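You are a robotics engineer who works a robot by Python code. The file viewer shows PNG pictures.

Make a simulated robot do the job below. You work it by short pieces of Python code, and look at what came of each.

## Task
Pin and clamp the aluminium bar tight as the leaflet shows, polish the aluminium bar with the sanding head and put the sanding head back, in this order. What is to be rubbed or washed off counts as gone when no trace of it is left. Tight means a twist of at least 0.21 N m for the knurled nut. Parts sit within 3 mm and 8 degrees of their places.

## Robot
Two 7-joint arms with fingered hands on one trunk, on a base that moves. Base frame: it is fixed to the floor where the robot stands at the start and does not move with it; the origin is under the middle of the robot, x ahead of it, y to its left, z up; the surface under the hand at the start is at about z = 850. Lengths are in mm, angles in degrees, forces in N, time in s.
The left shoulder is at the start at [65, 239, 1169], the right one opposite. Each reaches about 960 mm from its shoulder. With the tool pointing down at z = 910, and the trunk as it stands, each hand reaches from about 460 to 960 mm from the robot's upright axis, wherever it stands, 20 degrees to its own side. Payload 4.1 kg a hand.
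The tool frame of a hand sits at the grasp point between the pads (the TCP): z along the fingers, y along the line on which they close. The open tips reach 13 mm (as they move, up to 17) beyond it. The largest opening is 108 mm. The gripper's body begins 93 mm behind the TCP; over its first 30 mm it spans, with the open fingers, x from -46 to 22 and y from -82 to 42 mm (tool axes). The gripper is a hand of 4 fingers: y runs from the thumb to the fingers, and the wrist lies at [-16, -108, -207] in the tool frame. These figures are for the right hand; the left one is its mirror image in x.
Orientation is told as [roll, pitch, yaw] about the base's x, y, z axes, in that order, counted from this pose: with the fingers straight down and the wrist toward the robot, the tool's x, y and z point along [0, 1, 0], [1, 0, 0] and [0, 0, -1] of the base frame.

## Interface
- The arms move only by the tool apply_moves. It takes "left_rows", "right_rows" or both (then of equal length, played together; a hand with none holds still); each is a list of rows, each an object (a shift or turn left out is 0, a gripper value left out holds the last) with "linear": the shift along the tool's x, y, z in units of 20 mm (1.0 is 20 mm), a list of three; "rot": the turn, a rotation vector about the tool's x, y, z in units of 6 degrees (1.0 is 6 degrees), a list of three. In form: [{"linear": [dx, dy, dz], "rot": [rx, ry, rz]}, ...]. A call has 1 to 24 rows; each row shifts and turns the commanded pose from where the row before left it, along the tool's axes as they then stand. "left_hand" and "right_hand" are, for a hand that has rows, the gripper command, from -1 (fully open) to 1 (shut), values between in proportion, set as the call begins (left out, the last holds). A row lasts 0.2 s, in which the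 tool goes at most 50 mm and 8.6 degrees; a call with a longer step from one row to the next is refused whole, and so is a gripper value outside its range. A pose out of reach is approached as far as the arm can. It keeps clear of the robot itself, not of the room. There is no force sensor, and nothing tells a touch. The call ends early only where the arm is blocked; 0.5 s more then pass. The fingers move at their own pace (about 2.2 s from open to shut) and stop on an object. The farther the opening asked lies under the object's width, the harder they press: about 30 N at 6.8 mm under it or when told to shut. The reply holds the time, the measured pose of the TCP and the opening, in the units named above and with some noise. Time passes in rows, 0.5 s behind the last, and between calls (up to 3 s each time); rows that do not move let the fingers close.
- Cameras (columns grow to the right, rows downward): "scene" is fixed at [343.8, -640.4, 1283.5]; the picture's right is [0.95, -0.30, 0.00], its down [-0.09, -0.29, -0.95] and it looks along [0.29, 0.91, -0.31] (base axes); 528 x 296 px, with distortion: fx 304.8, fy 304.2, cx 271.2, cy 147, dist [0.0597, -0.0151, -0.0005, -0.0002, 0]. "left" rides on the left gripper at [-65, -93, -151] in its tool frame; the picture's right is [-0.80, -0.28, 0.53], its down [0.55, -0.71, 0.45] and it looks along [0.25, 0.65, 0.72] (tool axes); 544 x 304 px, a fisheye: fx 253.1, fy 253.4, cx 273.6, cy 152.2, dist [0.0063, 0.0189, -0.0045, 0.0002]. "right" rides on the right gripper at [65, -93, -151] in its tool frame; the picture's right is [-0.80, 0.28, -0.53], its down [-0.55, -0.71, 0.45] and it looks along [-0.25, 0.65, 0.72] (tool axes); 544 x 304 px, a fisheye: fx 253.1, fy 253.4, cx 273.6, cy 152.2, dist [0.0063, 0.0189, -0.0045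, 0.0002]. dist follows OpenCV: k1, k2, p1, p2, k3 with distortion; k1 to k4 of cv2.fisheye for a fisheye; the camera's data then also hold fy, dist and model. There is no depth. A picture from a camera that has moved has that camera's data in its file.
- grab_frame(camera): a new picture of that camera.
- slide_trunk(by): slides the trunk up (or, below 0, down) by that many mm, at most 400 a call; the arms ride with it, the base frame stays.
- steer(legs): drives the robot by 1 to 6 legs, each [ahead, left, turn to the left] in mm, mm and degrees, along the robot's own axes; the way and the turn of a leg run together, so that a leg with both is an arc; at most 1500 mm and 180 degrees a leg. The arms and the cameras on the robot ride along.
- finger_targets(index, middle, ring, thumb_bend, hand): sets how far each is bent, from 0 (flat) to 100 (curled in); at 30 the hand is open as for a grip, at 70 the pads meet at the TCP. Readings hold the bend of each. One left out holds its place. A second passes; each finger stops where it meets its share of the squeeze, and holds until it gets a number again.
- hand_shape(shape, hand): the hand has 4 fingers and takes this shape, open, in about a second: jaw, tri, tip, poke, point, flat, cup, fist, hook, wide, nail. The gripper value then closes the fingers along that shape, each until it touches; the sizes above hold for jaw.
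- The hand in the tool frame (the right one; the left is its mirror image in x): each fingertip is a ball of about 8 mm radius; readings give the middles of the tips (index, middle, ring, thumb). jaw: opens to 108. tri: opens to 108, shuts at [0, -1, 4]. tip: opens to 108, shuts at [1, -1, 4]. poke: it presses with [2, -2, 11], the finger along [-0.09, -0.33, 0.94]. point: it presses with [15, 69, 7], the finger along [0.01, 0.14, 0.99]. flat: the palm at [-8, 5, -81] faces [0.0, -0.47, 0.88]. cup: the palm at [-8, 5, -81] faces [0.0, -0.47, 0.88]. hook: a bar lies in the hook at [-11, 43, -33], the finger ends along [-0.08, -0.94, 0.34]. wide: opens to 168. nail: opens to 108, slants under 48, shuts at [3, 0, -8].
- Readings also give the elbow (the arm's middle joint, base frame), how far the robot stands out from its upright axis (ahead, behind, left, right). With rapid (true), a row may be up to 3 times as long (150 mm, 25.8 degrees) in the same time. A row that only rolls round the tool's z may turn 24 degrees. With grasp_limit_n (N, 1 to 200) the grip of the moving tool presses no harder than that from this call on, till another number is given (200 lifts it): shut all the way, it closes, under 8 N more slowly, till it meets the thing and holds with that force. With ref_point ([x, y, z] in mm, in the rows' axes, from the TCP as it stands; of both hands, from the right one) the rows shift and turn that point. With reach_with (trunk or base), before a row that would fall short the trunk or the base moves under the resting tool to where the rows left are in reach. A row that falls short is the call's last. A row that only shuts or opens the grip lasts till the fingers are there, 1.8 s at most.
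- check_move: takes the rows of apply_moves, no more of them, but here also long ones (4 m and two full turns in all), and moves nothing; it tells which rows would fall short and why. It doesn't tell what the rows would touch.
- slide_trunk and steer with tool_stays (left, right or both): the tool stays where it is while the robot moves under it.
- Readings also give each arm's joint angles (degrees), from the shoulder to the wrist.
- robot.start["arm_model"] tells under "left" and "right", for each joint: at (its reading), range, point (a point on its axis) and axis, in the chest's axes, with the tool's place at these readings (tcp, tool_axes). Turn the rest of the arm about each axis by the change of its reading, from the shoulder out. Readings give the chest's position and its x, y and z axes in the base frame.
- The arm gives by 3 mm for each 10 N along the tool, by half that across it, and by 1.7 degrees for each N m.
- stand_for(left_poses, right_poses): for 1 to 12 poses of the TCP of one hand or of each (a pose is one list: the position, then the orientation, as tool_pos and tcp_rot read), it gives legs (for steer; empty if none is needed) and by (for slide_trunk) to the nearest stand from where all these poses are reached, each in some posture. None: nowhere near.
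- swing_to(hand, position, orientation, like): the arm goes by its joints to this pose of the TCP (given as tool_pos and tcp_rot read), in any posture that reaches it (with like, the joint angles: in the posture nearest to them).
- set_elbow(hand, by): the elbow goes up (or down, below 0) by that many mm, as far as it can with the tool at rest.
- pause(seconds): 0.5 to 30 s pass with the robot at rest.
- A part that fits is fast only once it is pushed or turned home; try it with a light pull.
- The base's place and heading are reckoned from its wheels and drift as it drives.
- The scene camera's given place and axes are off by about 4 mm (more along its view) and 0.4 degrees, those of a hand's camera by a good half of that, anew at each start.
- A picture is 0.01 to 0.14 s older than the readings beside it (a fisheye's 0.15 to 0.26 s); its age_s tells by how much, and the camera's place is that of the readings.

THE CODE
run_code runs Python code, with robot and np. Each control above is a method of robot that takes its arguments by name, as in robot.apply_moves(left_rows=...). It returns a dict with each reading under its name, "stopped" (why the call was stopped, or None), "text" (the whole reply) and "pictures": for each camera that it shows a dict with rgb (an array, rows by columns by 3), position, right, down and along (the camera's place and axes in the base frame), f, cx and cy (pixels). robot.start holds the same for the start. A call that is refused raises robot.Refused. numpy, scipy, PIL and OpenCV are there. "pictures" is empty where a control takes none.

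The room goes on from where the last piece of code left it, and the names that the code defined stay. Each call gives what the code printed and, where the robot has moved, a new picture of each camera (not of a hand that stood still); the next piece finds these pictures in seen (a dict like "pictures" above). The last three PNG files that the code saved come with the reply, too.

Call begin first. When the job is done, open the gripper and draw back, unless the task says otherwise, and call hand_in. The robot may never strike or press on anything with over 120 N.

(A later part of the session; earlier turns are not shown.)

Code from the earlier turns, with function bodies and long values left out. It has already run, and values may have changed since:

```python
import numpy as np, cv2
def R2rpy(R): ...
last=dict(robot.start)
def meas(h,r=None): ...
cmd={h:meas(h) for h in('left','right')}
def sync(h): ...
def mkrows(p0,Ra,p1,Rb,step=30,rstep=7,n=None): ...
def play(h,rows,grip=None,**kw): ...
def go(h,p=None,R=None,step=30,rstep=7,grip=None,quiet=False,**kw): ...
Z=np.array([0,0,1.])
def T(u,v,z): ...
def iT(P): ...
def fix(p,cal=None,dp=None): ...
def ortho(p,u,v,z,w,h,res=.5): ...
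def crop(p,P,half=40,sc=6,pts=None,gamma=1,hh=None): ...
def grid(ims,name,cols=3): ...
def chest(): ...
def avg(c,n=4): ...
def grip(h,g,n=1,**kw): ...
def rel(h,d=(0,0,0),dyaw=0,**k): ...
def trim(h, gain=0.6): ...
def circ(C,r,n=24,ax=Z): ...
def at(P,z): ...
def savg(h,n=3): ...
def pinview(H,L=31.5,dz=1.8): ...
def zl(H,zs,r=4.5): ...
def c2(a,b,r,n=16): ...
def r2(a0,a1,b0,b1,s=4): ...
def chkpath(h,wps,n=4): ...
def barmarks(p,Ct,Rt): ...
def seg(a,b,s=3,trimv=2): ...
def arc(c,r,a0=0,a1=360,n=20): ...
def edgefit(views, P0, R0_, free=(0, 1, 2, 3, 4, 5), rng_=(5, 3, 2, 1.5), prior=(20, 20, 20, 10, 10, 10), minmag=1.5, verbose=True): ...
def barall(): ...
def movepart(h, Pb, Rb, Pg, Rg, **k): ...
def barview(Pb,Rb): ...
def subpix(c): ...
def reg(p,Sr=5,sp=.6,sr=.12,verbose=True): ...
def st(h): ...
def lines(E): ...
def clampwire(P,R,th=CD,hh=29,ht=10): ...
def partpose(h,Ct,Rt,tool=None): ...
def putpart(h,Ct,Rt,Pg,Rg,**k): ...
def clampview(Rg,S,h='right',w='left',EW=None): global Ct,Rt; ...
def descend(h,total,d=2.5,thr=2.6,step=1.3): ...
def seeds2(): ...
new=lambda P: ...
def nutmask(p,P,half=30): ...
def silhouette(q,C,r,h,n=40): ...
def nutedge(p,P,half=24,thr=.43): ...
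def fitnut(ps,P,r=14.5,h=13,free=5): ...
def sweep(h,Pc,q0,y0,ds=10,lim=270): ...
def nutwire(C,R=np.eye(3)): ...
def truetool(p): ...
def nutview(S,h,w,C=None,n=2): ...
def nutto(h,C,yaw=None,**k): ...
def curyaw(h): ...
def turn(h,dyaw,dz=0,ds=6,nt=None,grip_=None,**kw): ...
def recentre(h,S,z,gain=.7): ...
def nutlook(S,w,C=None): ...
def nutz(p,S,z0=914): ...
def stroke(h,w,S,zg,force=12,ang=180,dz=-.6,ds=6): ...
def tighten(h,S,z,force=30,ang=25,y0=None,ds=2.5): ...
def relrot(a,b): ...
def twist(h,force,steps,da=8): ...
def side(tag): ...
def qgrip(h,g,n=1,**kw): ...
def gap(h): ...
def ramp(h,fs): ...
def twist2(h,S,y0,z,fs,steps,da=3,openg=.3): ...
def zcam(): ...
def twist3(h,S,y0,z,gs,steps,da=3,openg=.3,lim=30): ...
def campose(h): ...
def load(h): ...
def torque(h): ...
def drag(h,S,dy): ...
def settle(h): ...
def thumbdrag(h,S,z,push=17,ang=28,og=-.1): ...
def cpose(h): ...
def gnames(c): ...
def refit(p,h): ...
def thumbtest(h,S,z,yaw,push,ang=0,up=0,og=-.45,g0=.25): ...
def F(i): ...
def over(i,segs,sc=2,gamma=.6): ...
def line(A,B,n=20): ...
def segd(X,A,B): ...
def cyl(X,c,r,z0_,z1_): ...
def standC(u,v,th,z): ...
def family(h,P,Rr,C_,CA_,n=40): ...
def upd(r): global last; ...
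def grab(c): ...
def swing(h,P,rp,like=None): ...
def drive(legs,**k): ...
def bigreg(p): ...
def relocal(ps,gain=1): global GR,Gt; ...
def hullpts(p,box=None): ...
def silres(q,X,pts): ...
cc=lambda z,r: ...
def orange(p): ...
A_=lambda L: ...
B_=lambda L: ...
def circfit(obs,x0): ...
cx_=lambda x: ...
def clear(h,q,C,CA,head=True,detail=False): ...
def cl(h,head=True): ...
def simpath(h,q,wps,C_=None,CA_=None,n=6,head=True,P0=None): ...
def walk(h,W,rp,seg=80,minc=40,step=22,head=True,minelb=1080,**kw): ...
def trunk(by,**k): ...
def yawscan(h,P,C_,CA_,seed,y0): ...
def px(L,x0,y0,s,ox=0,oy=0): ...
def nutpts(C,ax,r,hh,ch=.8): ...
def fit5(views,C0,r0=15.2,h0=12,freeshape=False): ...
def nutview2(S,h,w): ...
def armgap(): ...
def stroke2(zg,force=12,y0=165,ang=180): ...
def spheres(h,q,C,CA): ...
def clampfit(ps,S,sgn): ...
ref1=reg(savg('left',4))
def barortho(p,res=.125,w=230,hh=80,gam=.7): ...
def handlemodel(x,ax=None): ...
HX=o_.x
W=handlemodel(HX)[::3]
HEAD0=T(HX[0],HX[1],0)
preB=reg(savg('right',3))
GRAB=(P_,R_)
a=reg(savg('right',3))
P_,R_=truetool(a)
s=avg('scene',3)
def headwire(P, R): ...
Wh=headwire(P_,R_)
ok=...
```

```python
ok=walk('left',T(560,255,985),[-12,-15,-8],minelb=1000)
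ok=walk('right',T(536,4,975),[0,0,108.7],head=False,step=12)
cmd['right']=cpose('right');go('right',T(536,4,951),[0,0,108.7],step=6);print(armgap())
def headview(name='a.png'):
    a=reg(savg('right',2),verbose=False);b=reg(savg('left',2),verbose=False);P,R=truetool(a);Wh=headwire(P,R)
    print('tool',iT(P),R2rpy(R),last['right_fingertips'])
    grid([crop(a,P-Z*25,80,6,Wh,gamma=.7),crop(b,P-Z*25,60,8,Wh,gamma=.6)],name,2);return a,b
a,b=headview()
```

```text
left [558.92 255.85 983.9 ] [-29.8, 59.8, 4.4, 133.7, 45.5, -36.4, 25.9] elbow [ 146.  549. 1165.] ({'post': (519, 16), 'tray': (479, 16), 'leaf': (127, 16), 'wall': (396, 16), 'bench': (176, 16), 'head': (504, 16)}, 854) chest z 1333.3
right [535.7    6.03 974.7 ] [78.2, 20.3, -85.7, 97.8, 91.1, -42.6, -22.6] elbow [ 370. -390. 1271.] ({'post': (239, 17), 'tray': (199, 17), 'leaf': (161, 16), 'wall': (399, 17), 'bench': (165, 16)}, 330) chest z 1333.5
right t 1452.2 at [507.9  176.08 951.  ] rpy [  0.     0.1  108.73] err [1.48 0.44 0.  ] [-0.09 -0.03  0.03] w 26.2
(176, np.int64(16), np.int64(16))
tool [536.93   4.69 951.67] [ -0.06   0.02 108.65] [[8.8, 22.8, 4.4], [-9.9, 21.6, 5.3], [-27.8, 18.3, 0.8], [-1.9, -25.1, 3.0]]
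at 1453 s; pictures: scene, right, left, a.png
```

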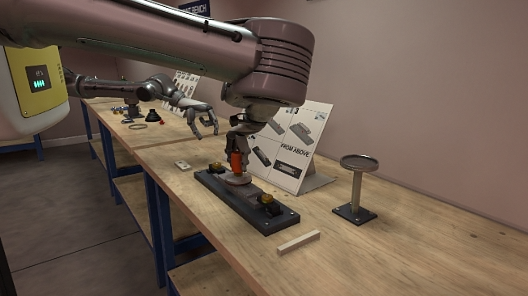

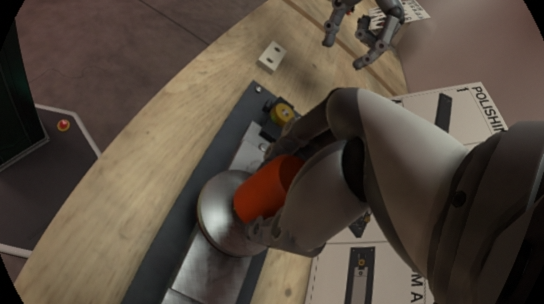

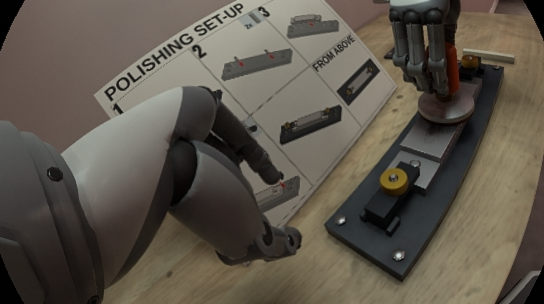

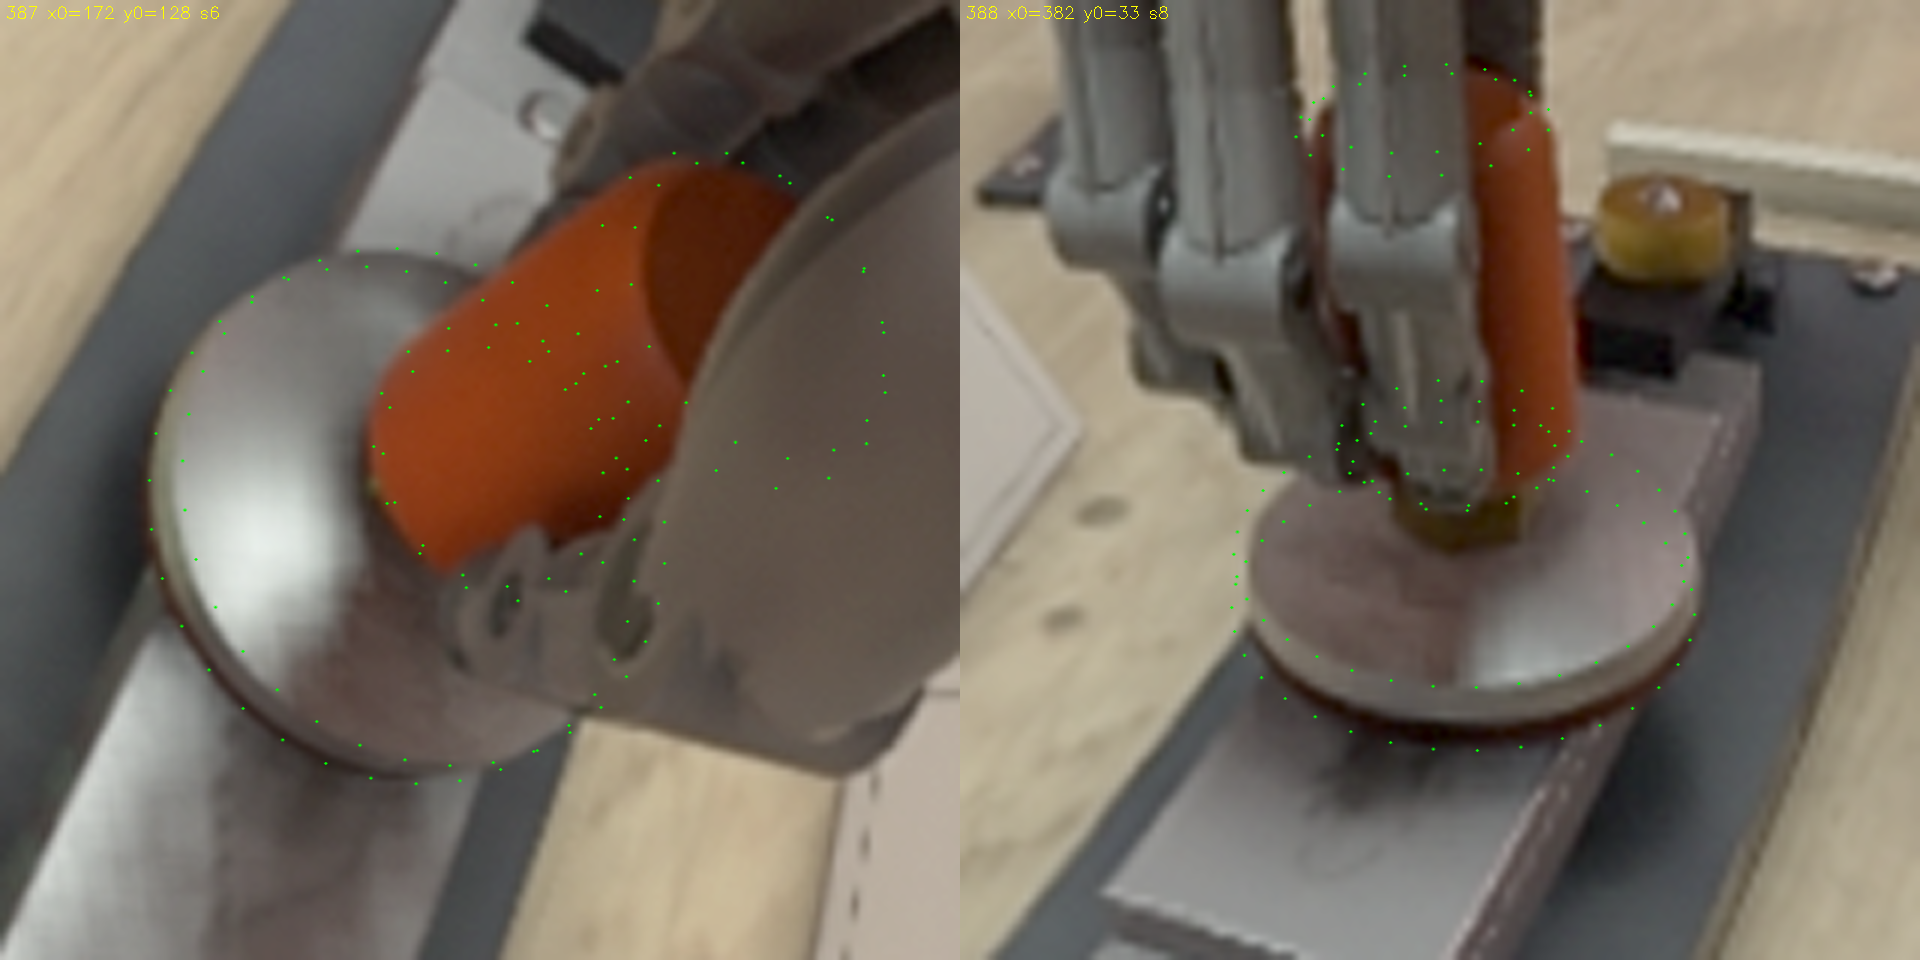

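```python
cmd['right']=truetool(a);go('right',T(537,4,946),[0,0,108.7],step=2.5)
descend('right',8,d=1.5,thr=2.8)
def rub(path,step=12):
    P,R=cmd['right'];rows=[]
    for W in path:
        rows+=mkrows(P,R,W,R,step=step);P=np.array(W)
    r=play('right',rows,None);cmd['right']=(P,R);e=iT(meas('right')[0]-P)
    print('t',last['time_s'],'stopped',r['stopped'],'at',iT(meas('right')[0]),'err',e,last['right_tcp_rot'],last['right_fingertips'],last['right_joint angles'])
    if r['stopped']: print(r['text']);sync('right')
    return not r['stopped']
zc=cmd['right'][0][2];print(zc)
ok=rub([T(537,44,zc)],8) and rub([T(537,-36,zc)],8)
a,b=headview()
```

```text
right t 1454.3 at [508.   176.08 946.7 ] rpy [  0.1   -0.1  108.63] err [0.63 0.12 0.7 ] [ 0.06  0.13 -0.07] w 26.7
  z 946.6 err [0.53 0.22 2.1 ] w 26.6
  z 946.4 err [0.73 0.52 3.4 ] w 26.4
resist
943.0
t 1457.6 stopped None at [536.48  42.65 947.2 ] err [-0.52 -1.35  4.2 ] [-0.0, 0.2, 108.73] [[9.0, 22.4, 4.4], [-8.9, 21.9, 3.7], [-27.8, 18.3, 0.8], [-1.9, -25.1, 3.0]] [77.3, 14.1, -87.3, 92.2, 88.9, -41.4, -21.5]
t 1460.1 stopped None at [538.06 -36.37 946.5 ] err [ 1.06 -0.37  3.5 ] [-0.1, -0.1, 108.83] [[10.2, 23.2, 4.4], [-8.9, 21.9, 3.7], [-27.8, 18.3, 0.8], [-1.9, -25.1, 3.0]] [74.9, 23.7, -86.1, 97.2, 92.6, -42.4, -28.7]
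tool [537.31 -35.59 946.72] [ -0.03   0.   108.65] [[10.2, 23.2, 4.4], [-8.9, 21.9, 3.7], [-27.8, 18.3, 0.8], [-1.9, -25.1, 3.0]]
at 1461 s; pictures: scene, right, a.png
```

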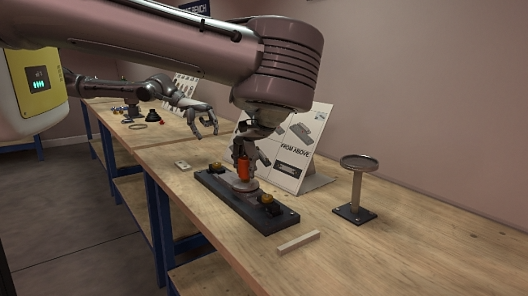

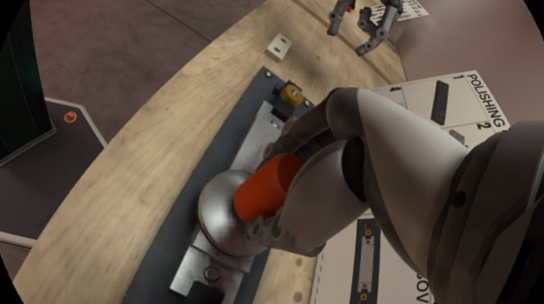

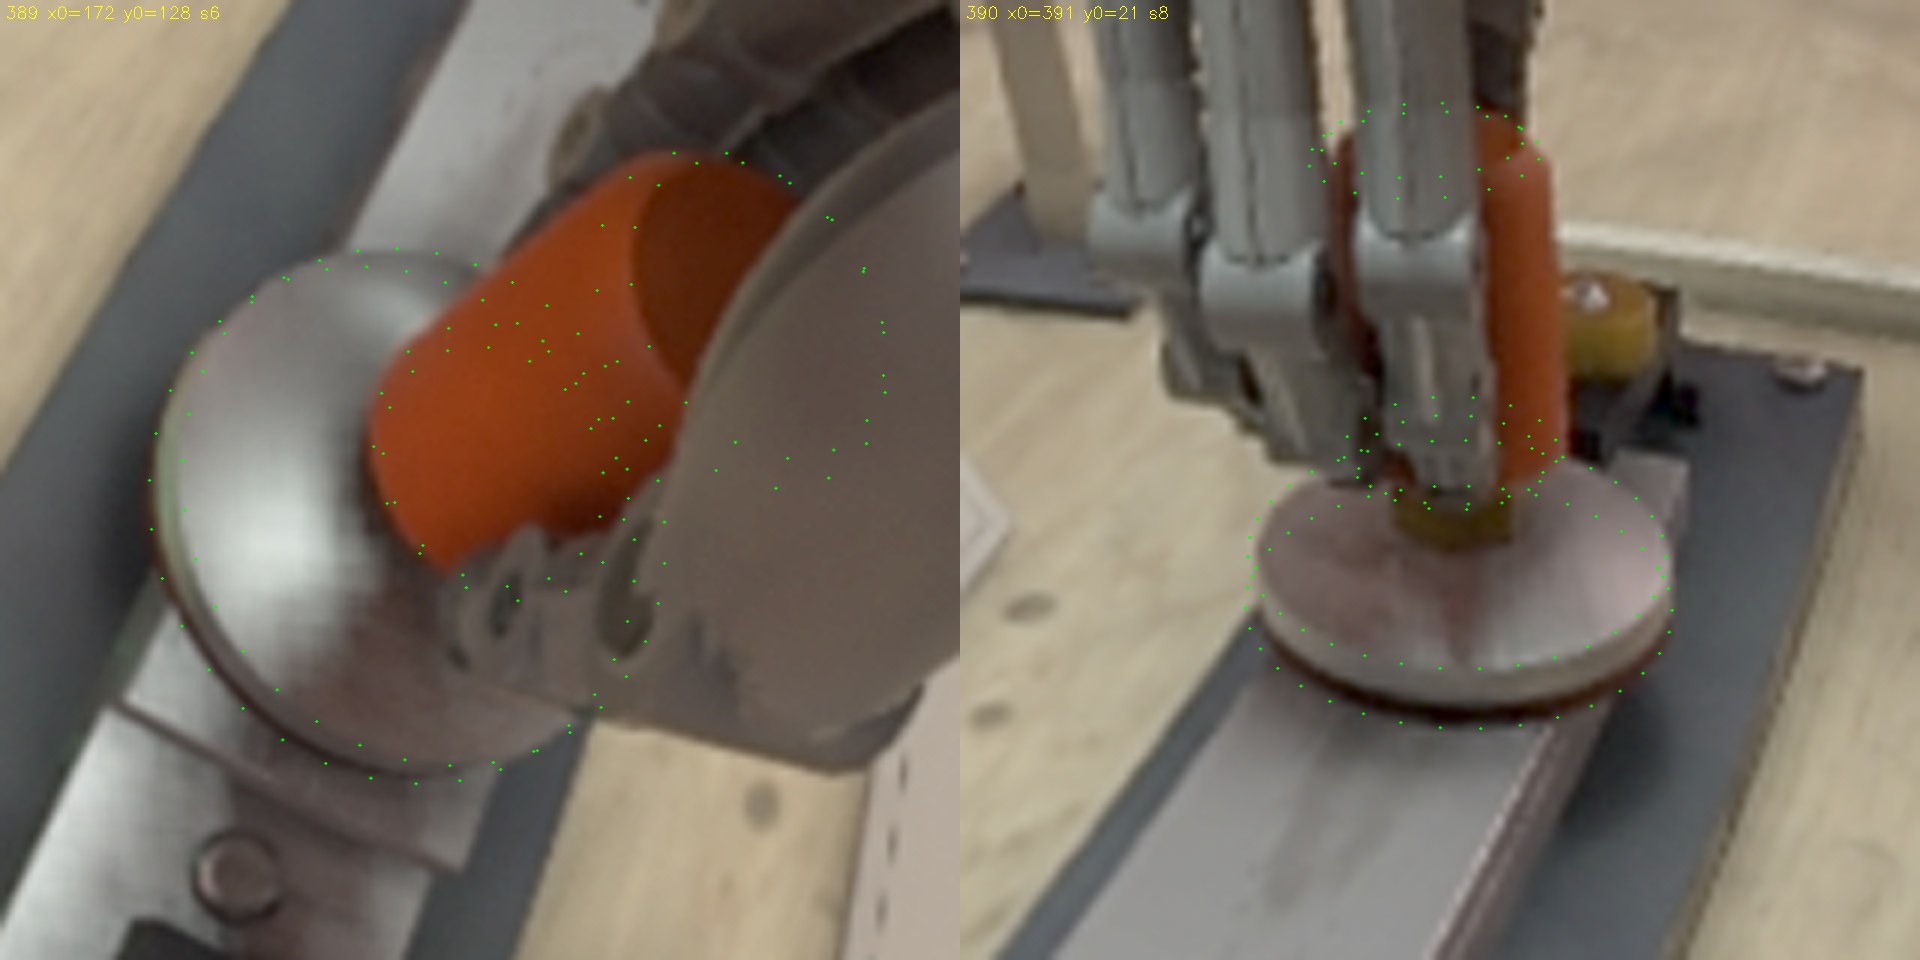

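```python
def bout(n,L=57,lanes=(0,6,-6),step=13):
    for k in range(n):
        u_=537+lanes[k%len(lanes)]
        if not rub([T(u_,4+L,zc),T(u_,4-L,zc)],step): return False
        e=meas('right')[0]-cmd['right'][0]
        if np.linalg.norm(e[:2])>4 or not 1.5<e[2]<7: print('odd',e);return False
    return True
ok=bout(6)
a,b=headview()
```

```text
t 1465.1 stopped None at [537.26 -54.33 946.9 ] err [ 0.26 -1.33  3.9 ] [-0.1, -0.1, 108.83] [[10.2, 23.2, 4.4], [-8.9, 21.9, 3.7], [-27.8, 18.3, 0.8], [-1.9, -25.1, 3.0]] [74.7, 25.7, -86.1, 98.0, 93.9, -42.5, -30.6]
t 1469.2 stopped None at [543.93 -52.97 945.9 ] err [0.93 0.03 2.9 ] [0.2, 0.0, 108.93] [[10.2, 23.2, 4.4], [-8.9, 21.9, 3.7], [-27.8, 18.3, 0.8], [-1.9, -25.1, 3.0]] [74.5, 24.9, -85.4, 96.0, 95.1, -43.4, -32.3]
t 1473.3 stopped None at [531.19 -53.9  944.9 ] err [ 0.19 -0.9   1.9 ] [0.2, 0.0, 108.93] [[10.2, 23.2, 4.4], [-8.9, 21.9, 3.7], [-27.8, 18.3, 0.8], [-1.9, -25.1, 3.0]] [75.1, 26.1, -86.8, 99.1, 93.7, -41.9, -29.6]
t 1477.4 stopped None at [537.42 -53.86 945.9 ] err [ 0.42 -0.86  2.9 ] [0.2, 0.0, 108.93] [[10.2, 23.2, 4.4], [-8.9, 21.9, 3.7], [-27.8, 18.3, 0.8], [-1.6, -24.7, 2.8]] [74.6, 25.6, -85.9, 97.5, 94.4, -42.8, -31.1]
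t 1481.5 stopped None at [544.5  -52.21 945.8 ] err [1.5  0.79 2.8 ] [0.3, 0.0, 108.83] [[10.2, 23.2, 4.4], [-8.9, 21.9, 3.7], [-27.8, 18.3, 0.8], [-1.6, -24.7, 2.8]] [74.9, 24.9, -85.6, 96.1, 95.7, -43.2, -32.3]
t 1485.6 stopped None at [532.96 -52.7  945.2 ] err [1.96 0.3  2.2 ] [0.2, -0.1, 108.93] [[10.2, 23.2, 4.4], [-8.9, 21.9, 3.7], [-27.8, 18.3, 0.8], [-0.6, -23.5, 2.0]] [74.4, 25.8, -86.2, 98.7, 93.3, -42.4, -29.9]
tool [532.32 -51.64 945.3 ] [  0.28  -0.12 108.73] [[10.2, 23.2, 4.4], [-8.9, 21.9, 3.7], [-27.8, 18.3, 0.8], [-1.0, -23.6, 2.9]]
at 1487 s; pictures: scene, right, a.png
```

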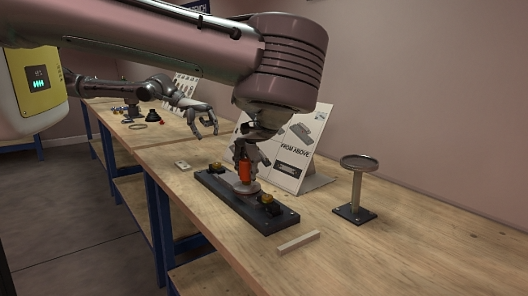

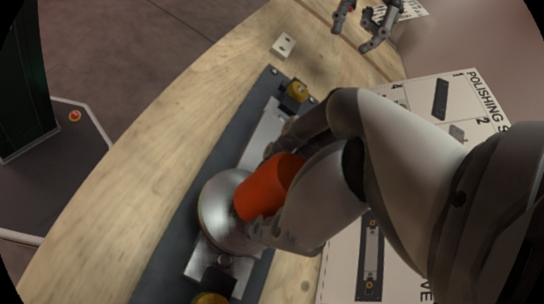

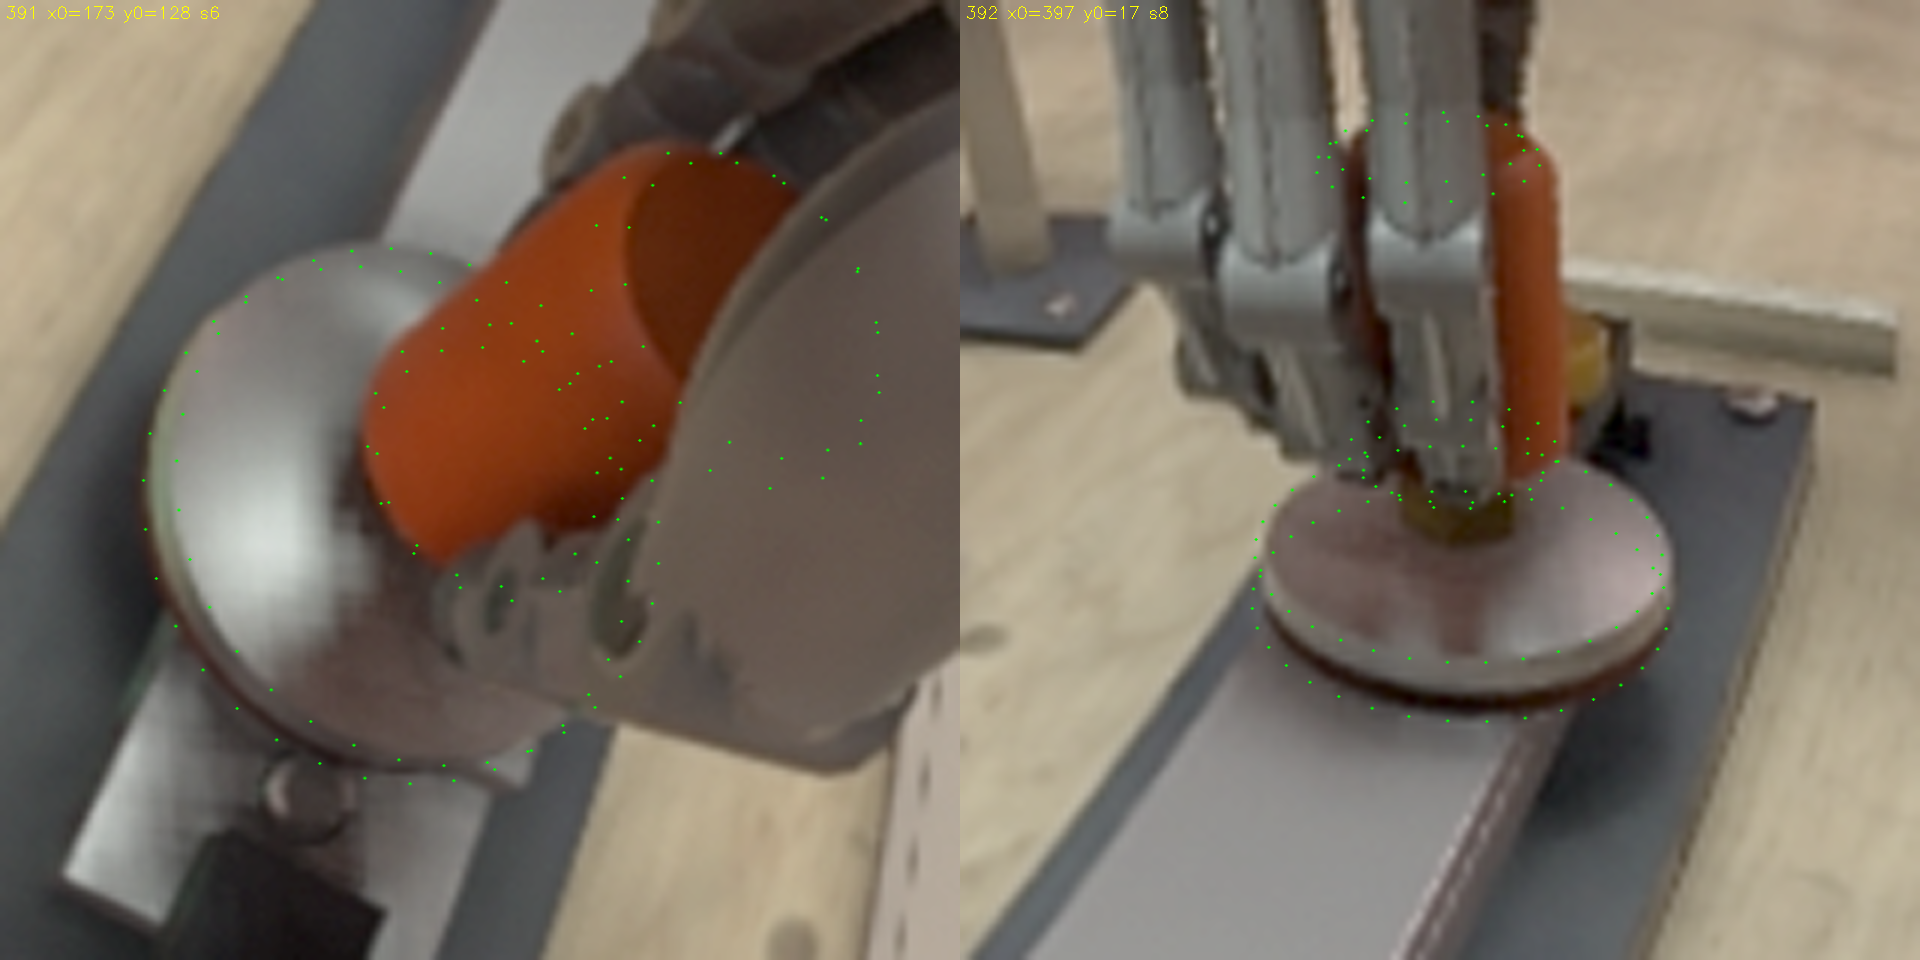

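```python
zc-=1.5
def endbout(sg,n=4):
    path=[]
    for k in range(n):
        u_=537+(0,6,-6,0)[k%4];path+=[T(u_,4+sg*61,zc),T(u_,4+sg*25,zc)]
    return rub(path,10)
ok=endbout(-1) and endbout(1) and bout(3,L=59) and rub([T(537,4,zc)],12)
rel('right',(0,0,15),step=4);rel('right',(0,0,45),step=10)
a,b=headview()
```

```text
t 1493.4 stopped None at [539.4 -22.8 944.4] err [ 2.4 -1.8  2.9] [0.2, 0.1, 108.73] [[10.3, 22.5, 4.0], [-8.9, 21.9, 3.7], [-27.8, 18.3, 0.8], [-1.9, -24.5, 3.0]] [76.0, 21.7, -87.0, 95.7, 93.1, -41.8, -28.0]
t 1501.8 stopped None at [537.48  30.41 945.1 ] err [0.48 1.41 3.6 ] [0.3, -0.1, 108.73] [[10.5, 24.1, 3.4], [-8.9, 21.9, 3.7], [-27.8, 18.3, 0.8], [-0.6, -23.7, 2.6]] [77.1, 15.5, -87.4, 92.7, 90.5, -41.1, -23.3]
t 1504.9 stopped None at [539.54 -55.09 944.4 ] err [ 2.54 -0.09  2.9 ] [0.2, -0.1, 108.73] [[10.5, 24.1, 3.4], [-8.9, 21.9, 3.7], [-27.8, 18.3, 0.8], [-0.6, -23.7, 2.6]] [74.5, 25.5, -85.9, 97.3, 94.7, -42.8, -31.4]
t 1509.4 stopped None at [544.15 -55.78 944.6 ] err [ 1.15 -0.78  3.1 ] [0.2, 0.0, 108.73] [[10.5, 24.1, 3.4], [-8.9, 21.9, 3.7], [-27.8, 18.3, 0.8], [-0.6, -23.7, 2.6]] [74.7, 24.9, -85.8, 95.8, 95.8, -43.1, -32.8]
t 1513.9 stopped None at [532.45 -54.53 944.6 ] err [1.45 0.47 3.1 ] [0.2, -0.1, 108.73] [[10.5, 24.1, 3.4], [-8.9, 21.9, 3.7], [-27.8, 18.3, 0.8], [-0.6, -23.7, 2.6]] [74.6, 26.0, -86.8, 98.7, 93.8, -41.9, -30.2]
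t 1515.4 stopped None at [538.33   3.48 945.2 ] err [ 1.33 -0.52  3.7 ] [0.3, 0.1, 108.83] [[10.0, 23.8, 3.9], [-8.9, 21.9, 3.7], [-27.8, 18.3, 0.8], [-0.6, -23.7, 2.6]] [76.3, 18.6, -87.2, 94.2, 91.5, -41.6, -25.6]
right t 1516.7 at [508.71 175.29 957.2 ] rpy [  0.2    0.1  108.83] err [ 1.34 -0.67  0.7 ] [-0.16  0.16  0.13] w 26.9
right t 1518.2 at [ 509.8   176.09 1001.4 ] rpy [  0.2    0.1  108.83] err [ 2.43  0.13 -0.1 ] [-0.16  0.16  0.13] w 26.9
tool [ 538.94    3.69 1000.6 ] [  0.2    0.06 108.72] [[9.9, 24.5, 4.2], [-8.9, 21.9, 3.7], [-27.8, 18.3, 0.8], [-0.6, -23.7, 2.6]]
at 1519 s; pictures: scene, right, a.png
```

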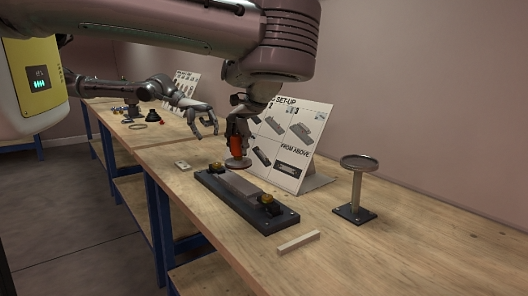

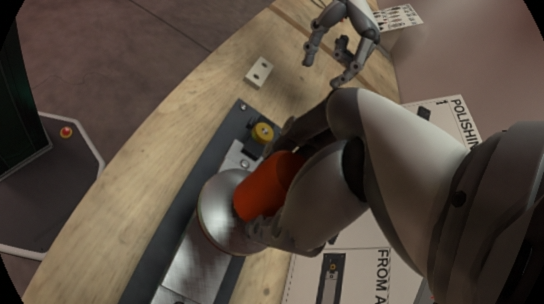

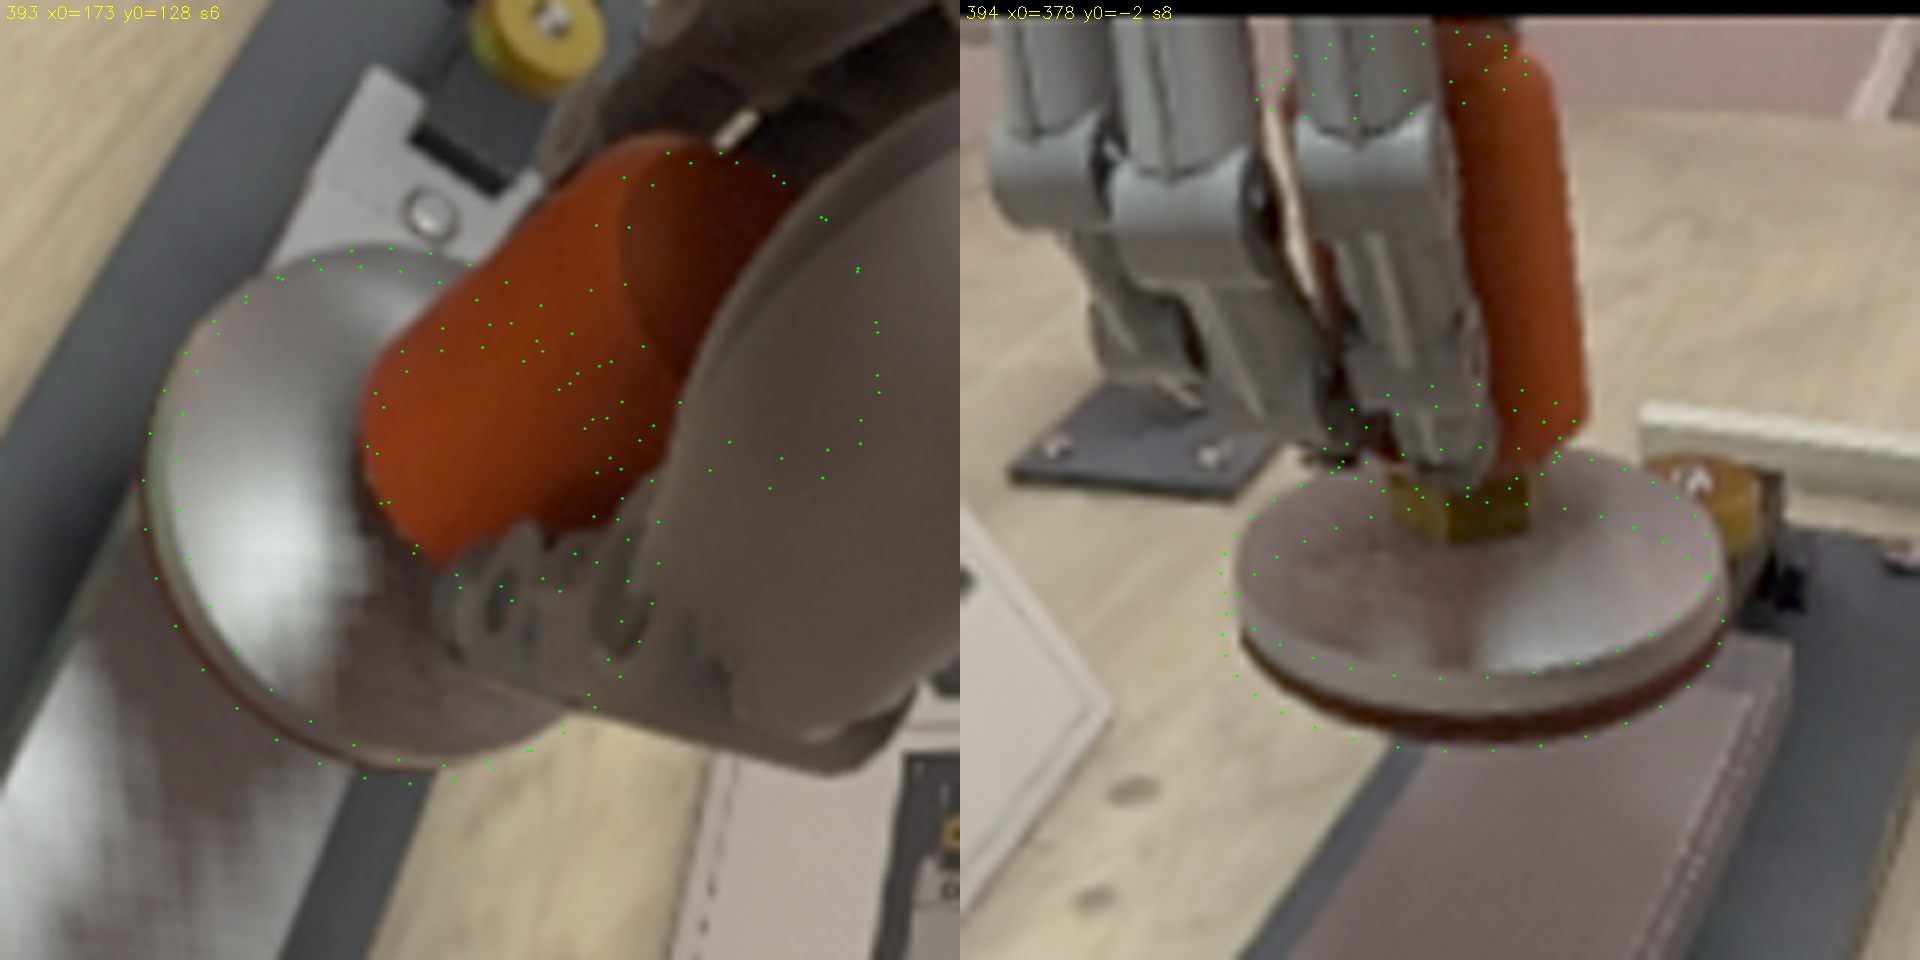

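```python
trim('right')
ok=walk('right',T(560,-200,1060),[0,0,40],head=False,step=15) and walk('right',T(580,-290,1090),[0,0,15],head=False,step=15)
sync('left');ok=ok and walk('left',T(545,130,975),[0,0,10],minelb=960)
v1=reg(savg('left',6),verbose=False)
ok=ok and walk('left',T(530,60,980),[0,0,10],minelb=960)
v2=reg(savg('left',6),verbose=False)
def hp(p):
    im=ortho(fix(p),536,4,896.5,190,64,.2).astype(np.float32);g=im.mean(2);m=np.zeros_like(g);m[30:-30,58:-58]=1
    bl=cv2.GaussianBlur(g*m,(0,0),22)/np.maximum(cv2.GaussianBlur(m,(0,0),22),1e-3);d=(cv2.GaussianBlur(g,(0,0),2)/np.maximum(bl,1)-1)*m
    return np.c_['1',(255*(np.clip(im,0,255)/255)**.7).astype(np.uint8),np.repeat(np.clip(128+d*128/.10,0,255).astype(np.uint8)[...,None],3,2)]
grid([hp(ref1),hp(v2),hp(v1)],'a.png',1)
```

```text
right [ 560.63 -202.24 1059.9 ] [70.4, 46.8, -78.9, 122.0, 44.4, -60.4, 59.6] elbow [ 270. -539. 1287.] ({'post': (167, 16), 'tray': (129, 16), 'leaf': (204, 16), 'wall': (384, 16), 'bench': (251, 16)}, 152) chest z 1329.0
right [ 581.66 -290.88 1089.5 ] [70.4, 52.2, -75.1, 120.9, 44.3, -71.4, 75.0] elbow [ 246. -558. 1300.] ({'post': (173, 16), 'tray': (139, 16), 'leaf': (263, 16), 'wall': (367, 16), 'bench': (280, 16)}, 120) chest z 1329.5
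left [544.93 126.78 975.1 ] [1.8, 41.2, -26.3, 140.7, 8.2, -95.0, 54.8] elbow [ 273.  418. 1033.] ({'post': (383, 16), 'tray': (343, 16), 'leaf': (135, 16), 'wall': (400, 16), 'bench': (165, 16), 'head': (368, 16)}, 832) chest z 1330.4
left [530.02  55.87 980.2 ] [9.7, 33.0, -36.2, 139.5, 1.1, -104.2, 57.7] elbow [ 305.  352. 1012.] ({'post': (327, 16), 'tray': (287, 16), 'leaf': (156, 16), 'wall': (414, 16), 'bench': (133, 6), 'head': (311, 16)}, 762) chest z 1331.8
at 1531 s; pictures: scene, right, left, a.png
```

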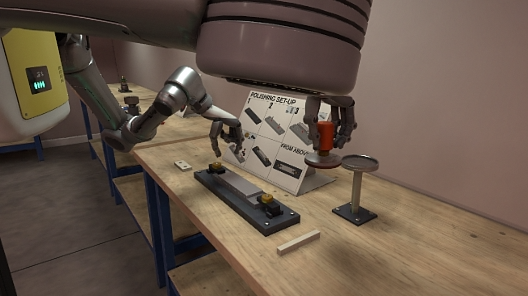

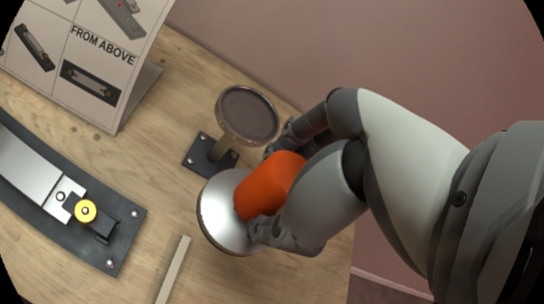

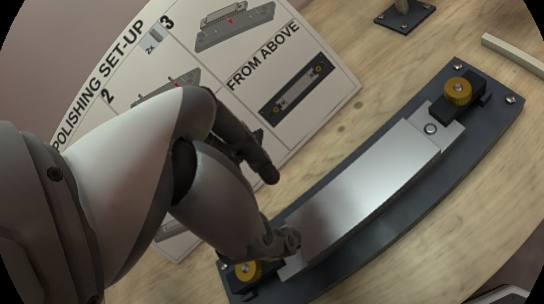

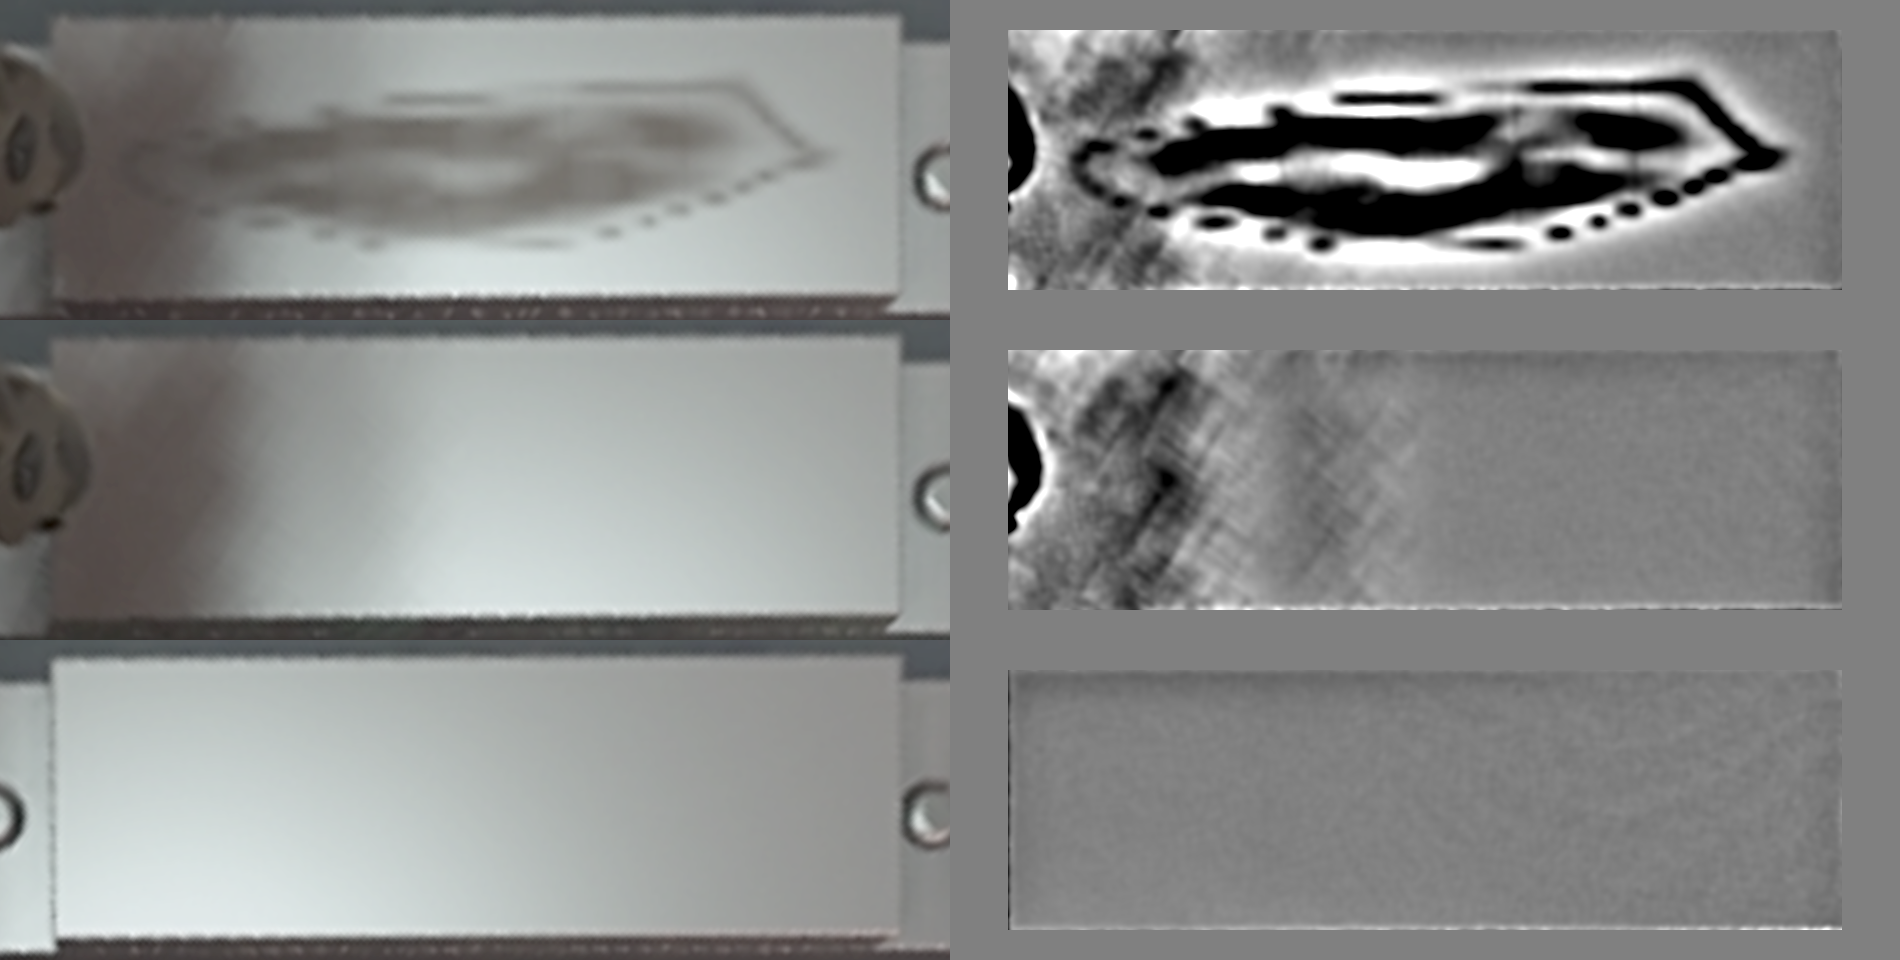

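```python
upd(robot.set_elbow(hand='left',by=150));trim('left')
ok=walk('left',T(580,10,1040),[-15,-18,-15],minelb=950)
upd(robot.set_elbow(hand='right',by=70));trim('right')
tv=reg(savg('right',3));tv2=reg(savg('left',3))
ok=ok and walk('right',T(733.5,-268.5,1078),[0,0,15],head=False,step=12,minc=20);print(armgap())
a=reg(savg('right',3));b=reg(savg('left',3));P_,R_=truetool(a);Wh=headwire(P_,R_);print(iT(P_))
TR=circ(T(734.5,-267,1006),46,48)
grid([crop(tv,T(734,-267,1003),45,10,TR,gamma=.7),crop(tv2,T(734,-267,1003),45,10,TR,gamma=.7),crop(a,P_-Z*25,75,6,Wh,gamma=.7),crop(b,P_-Z*30,56,8,Wh,gamma=.7)],'a.png',2)
```

```text
left [ 580.83    8.33 1039.6 ] [23.7, 70.2, -54.2, 135.5, 7.2, -43.8, 80.1] elbow [ 387.  485. 1203.] ({'post': (299, 16), 'tray': (258, 16), 'leaf': (145, 16), 'wall': (372, 16), 'bench': (227, 16), 'head': (268, 16)}, 827) chest z 1331.5
reg 397 49 dp [-0.11  0.17  0.32  0.06 -0.1   0.01] med px 0.07
reg 398 24 dp [-0.32  0.13 -0.3  -0.01  0.09  0.12] med px 0.075
right [ 734.63 -268.45 1078.7 ] [84.9, 35.8, -90.4, 87.3, 54.8, -53.0, 70.2] elbow [ 337. -468. 1355.] ({'post': (121, 16), 'tray': (104, 16), 'leaf': (167, 16), 'wall': (214, 16), 'bench': (270, 16)}, 261) chest z 1340.3
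(195, np.int64(15), np.int64(16))
reg 399 32 dp [-0.73  0.24  0.36 -0.02 -0.05  0.19] med px 0.045
reg 400 25 dp [-0.28  0.21 -0.33  0.03  0.09  0.15] med px 0.064
[ 734.67 -267.51 1078.22]
at 1542 s; pictures: scene, right, left, a.png
```

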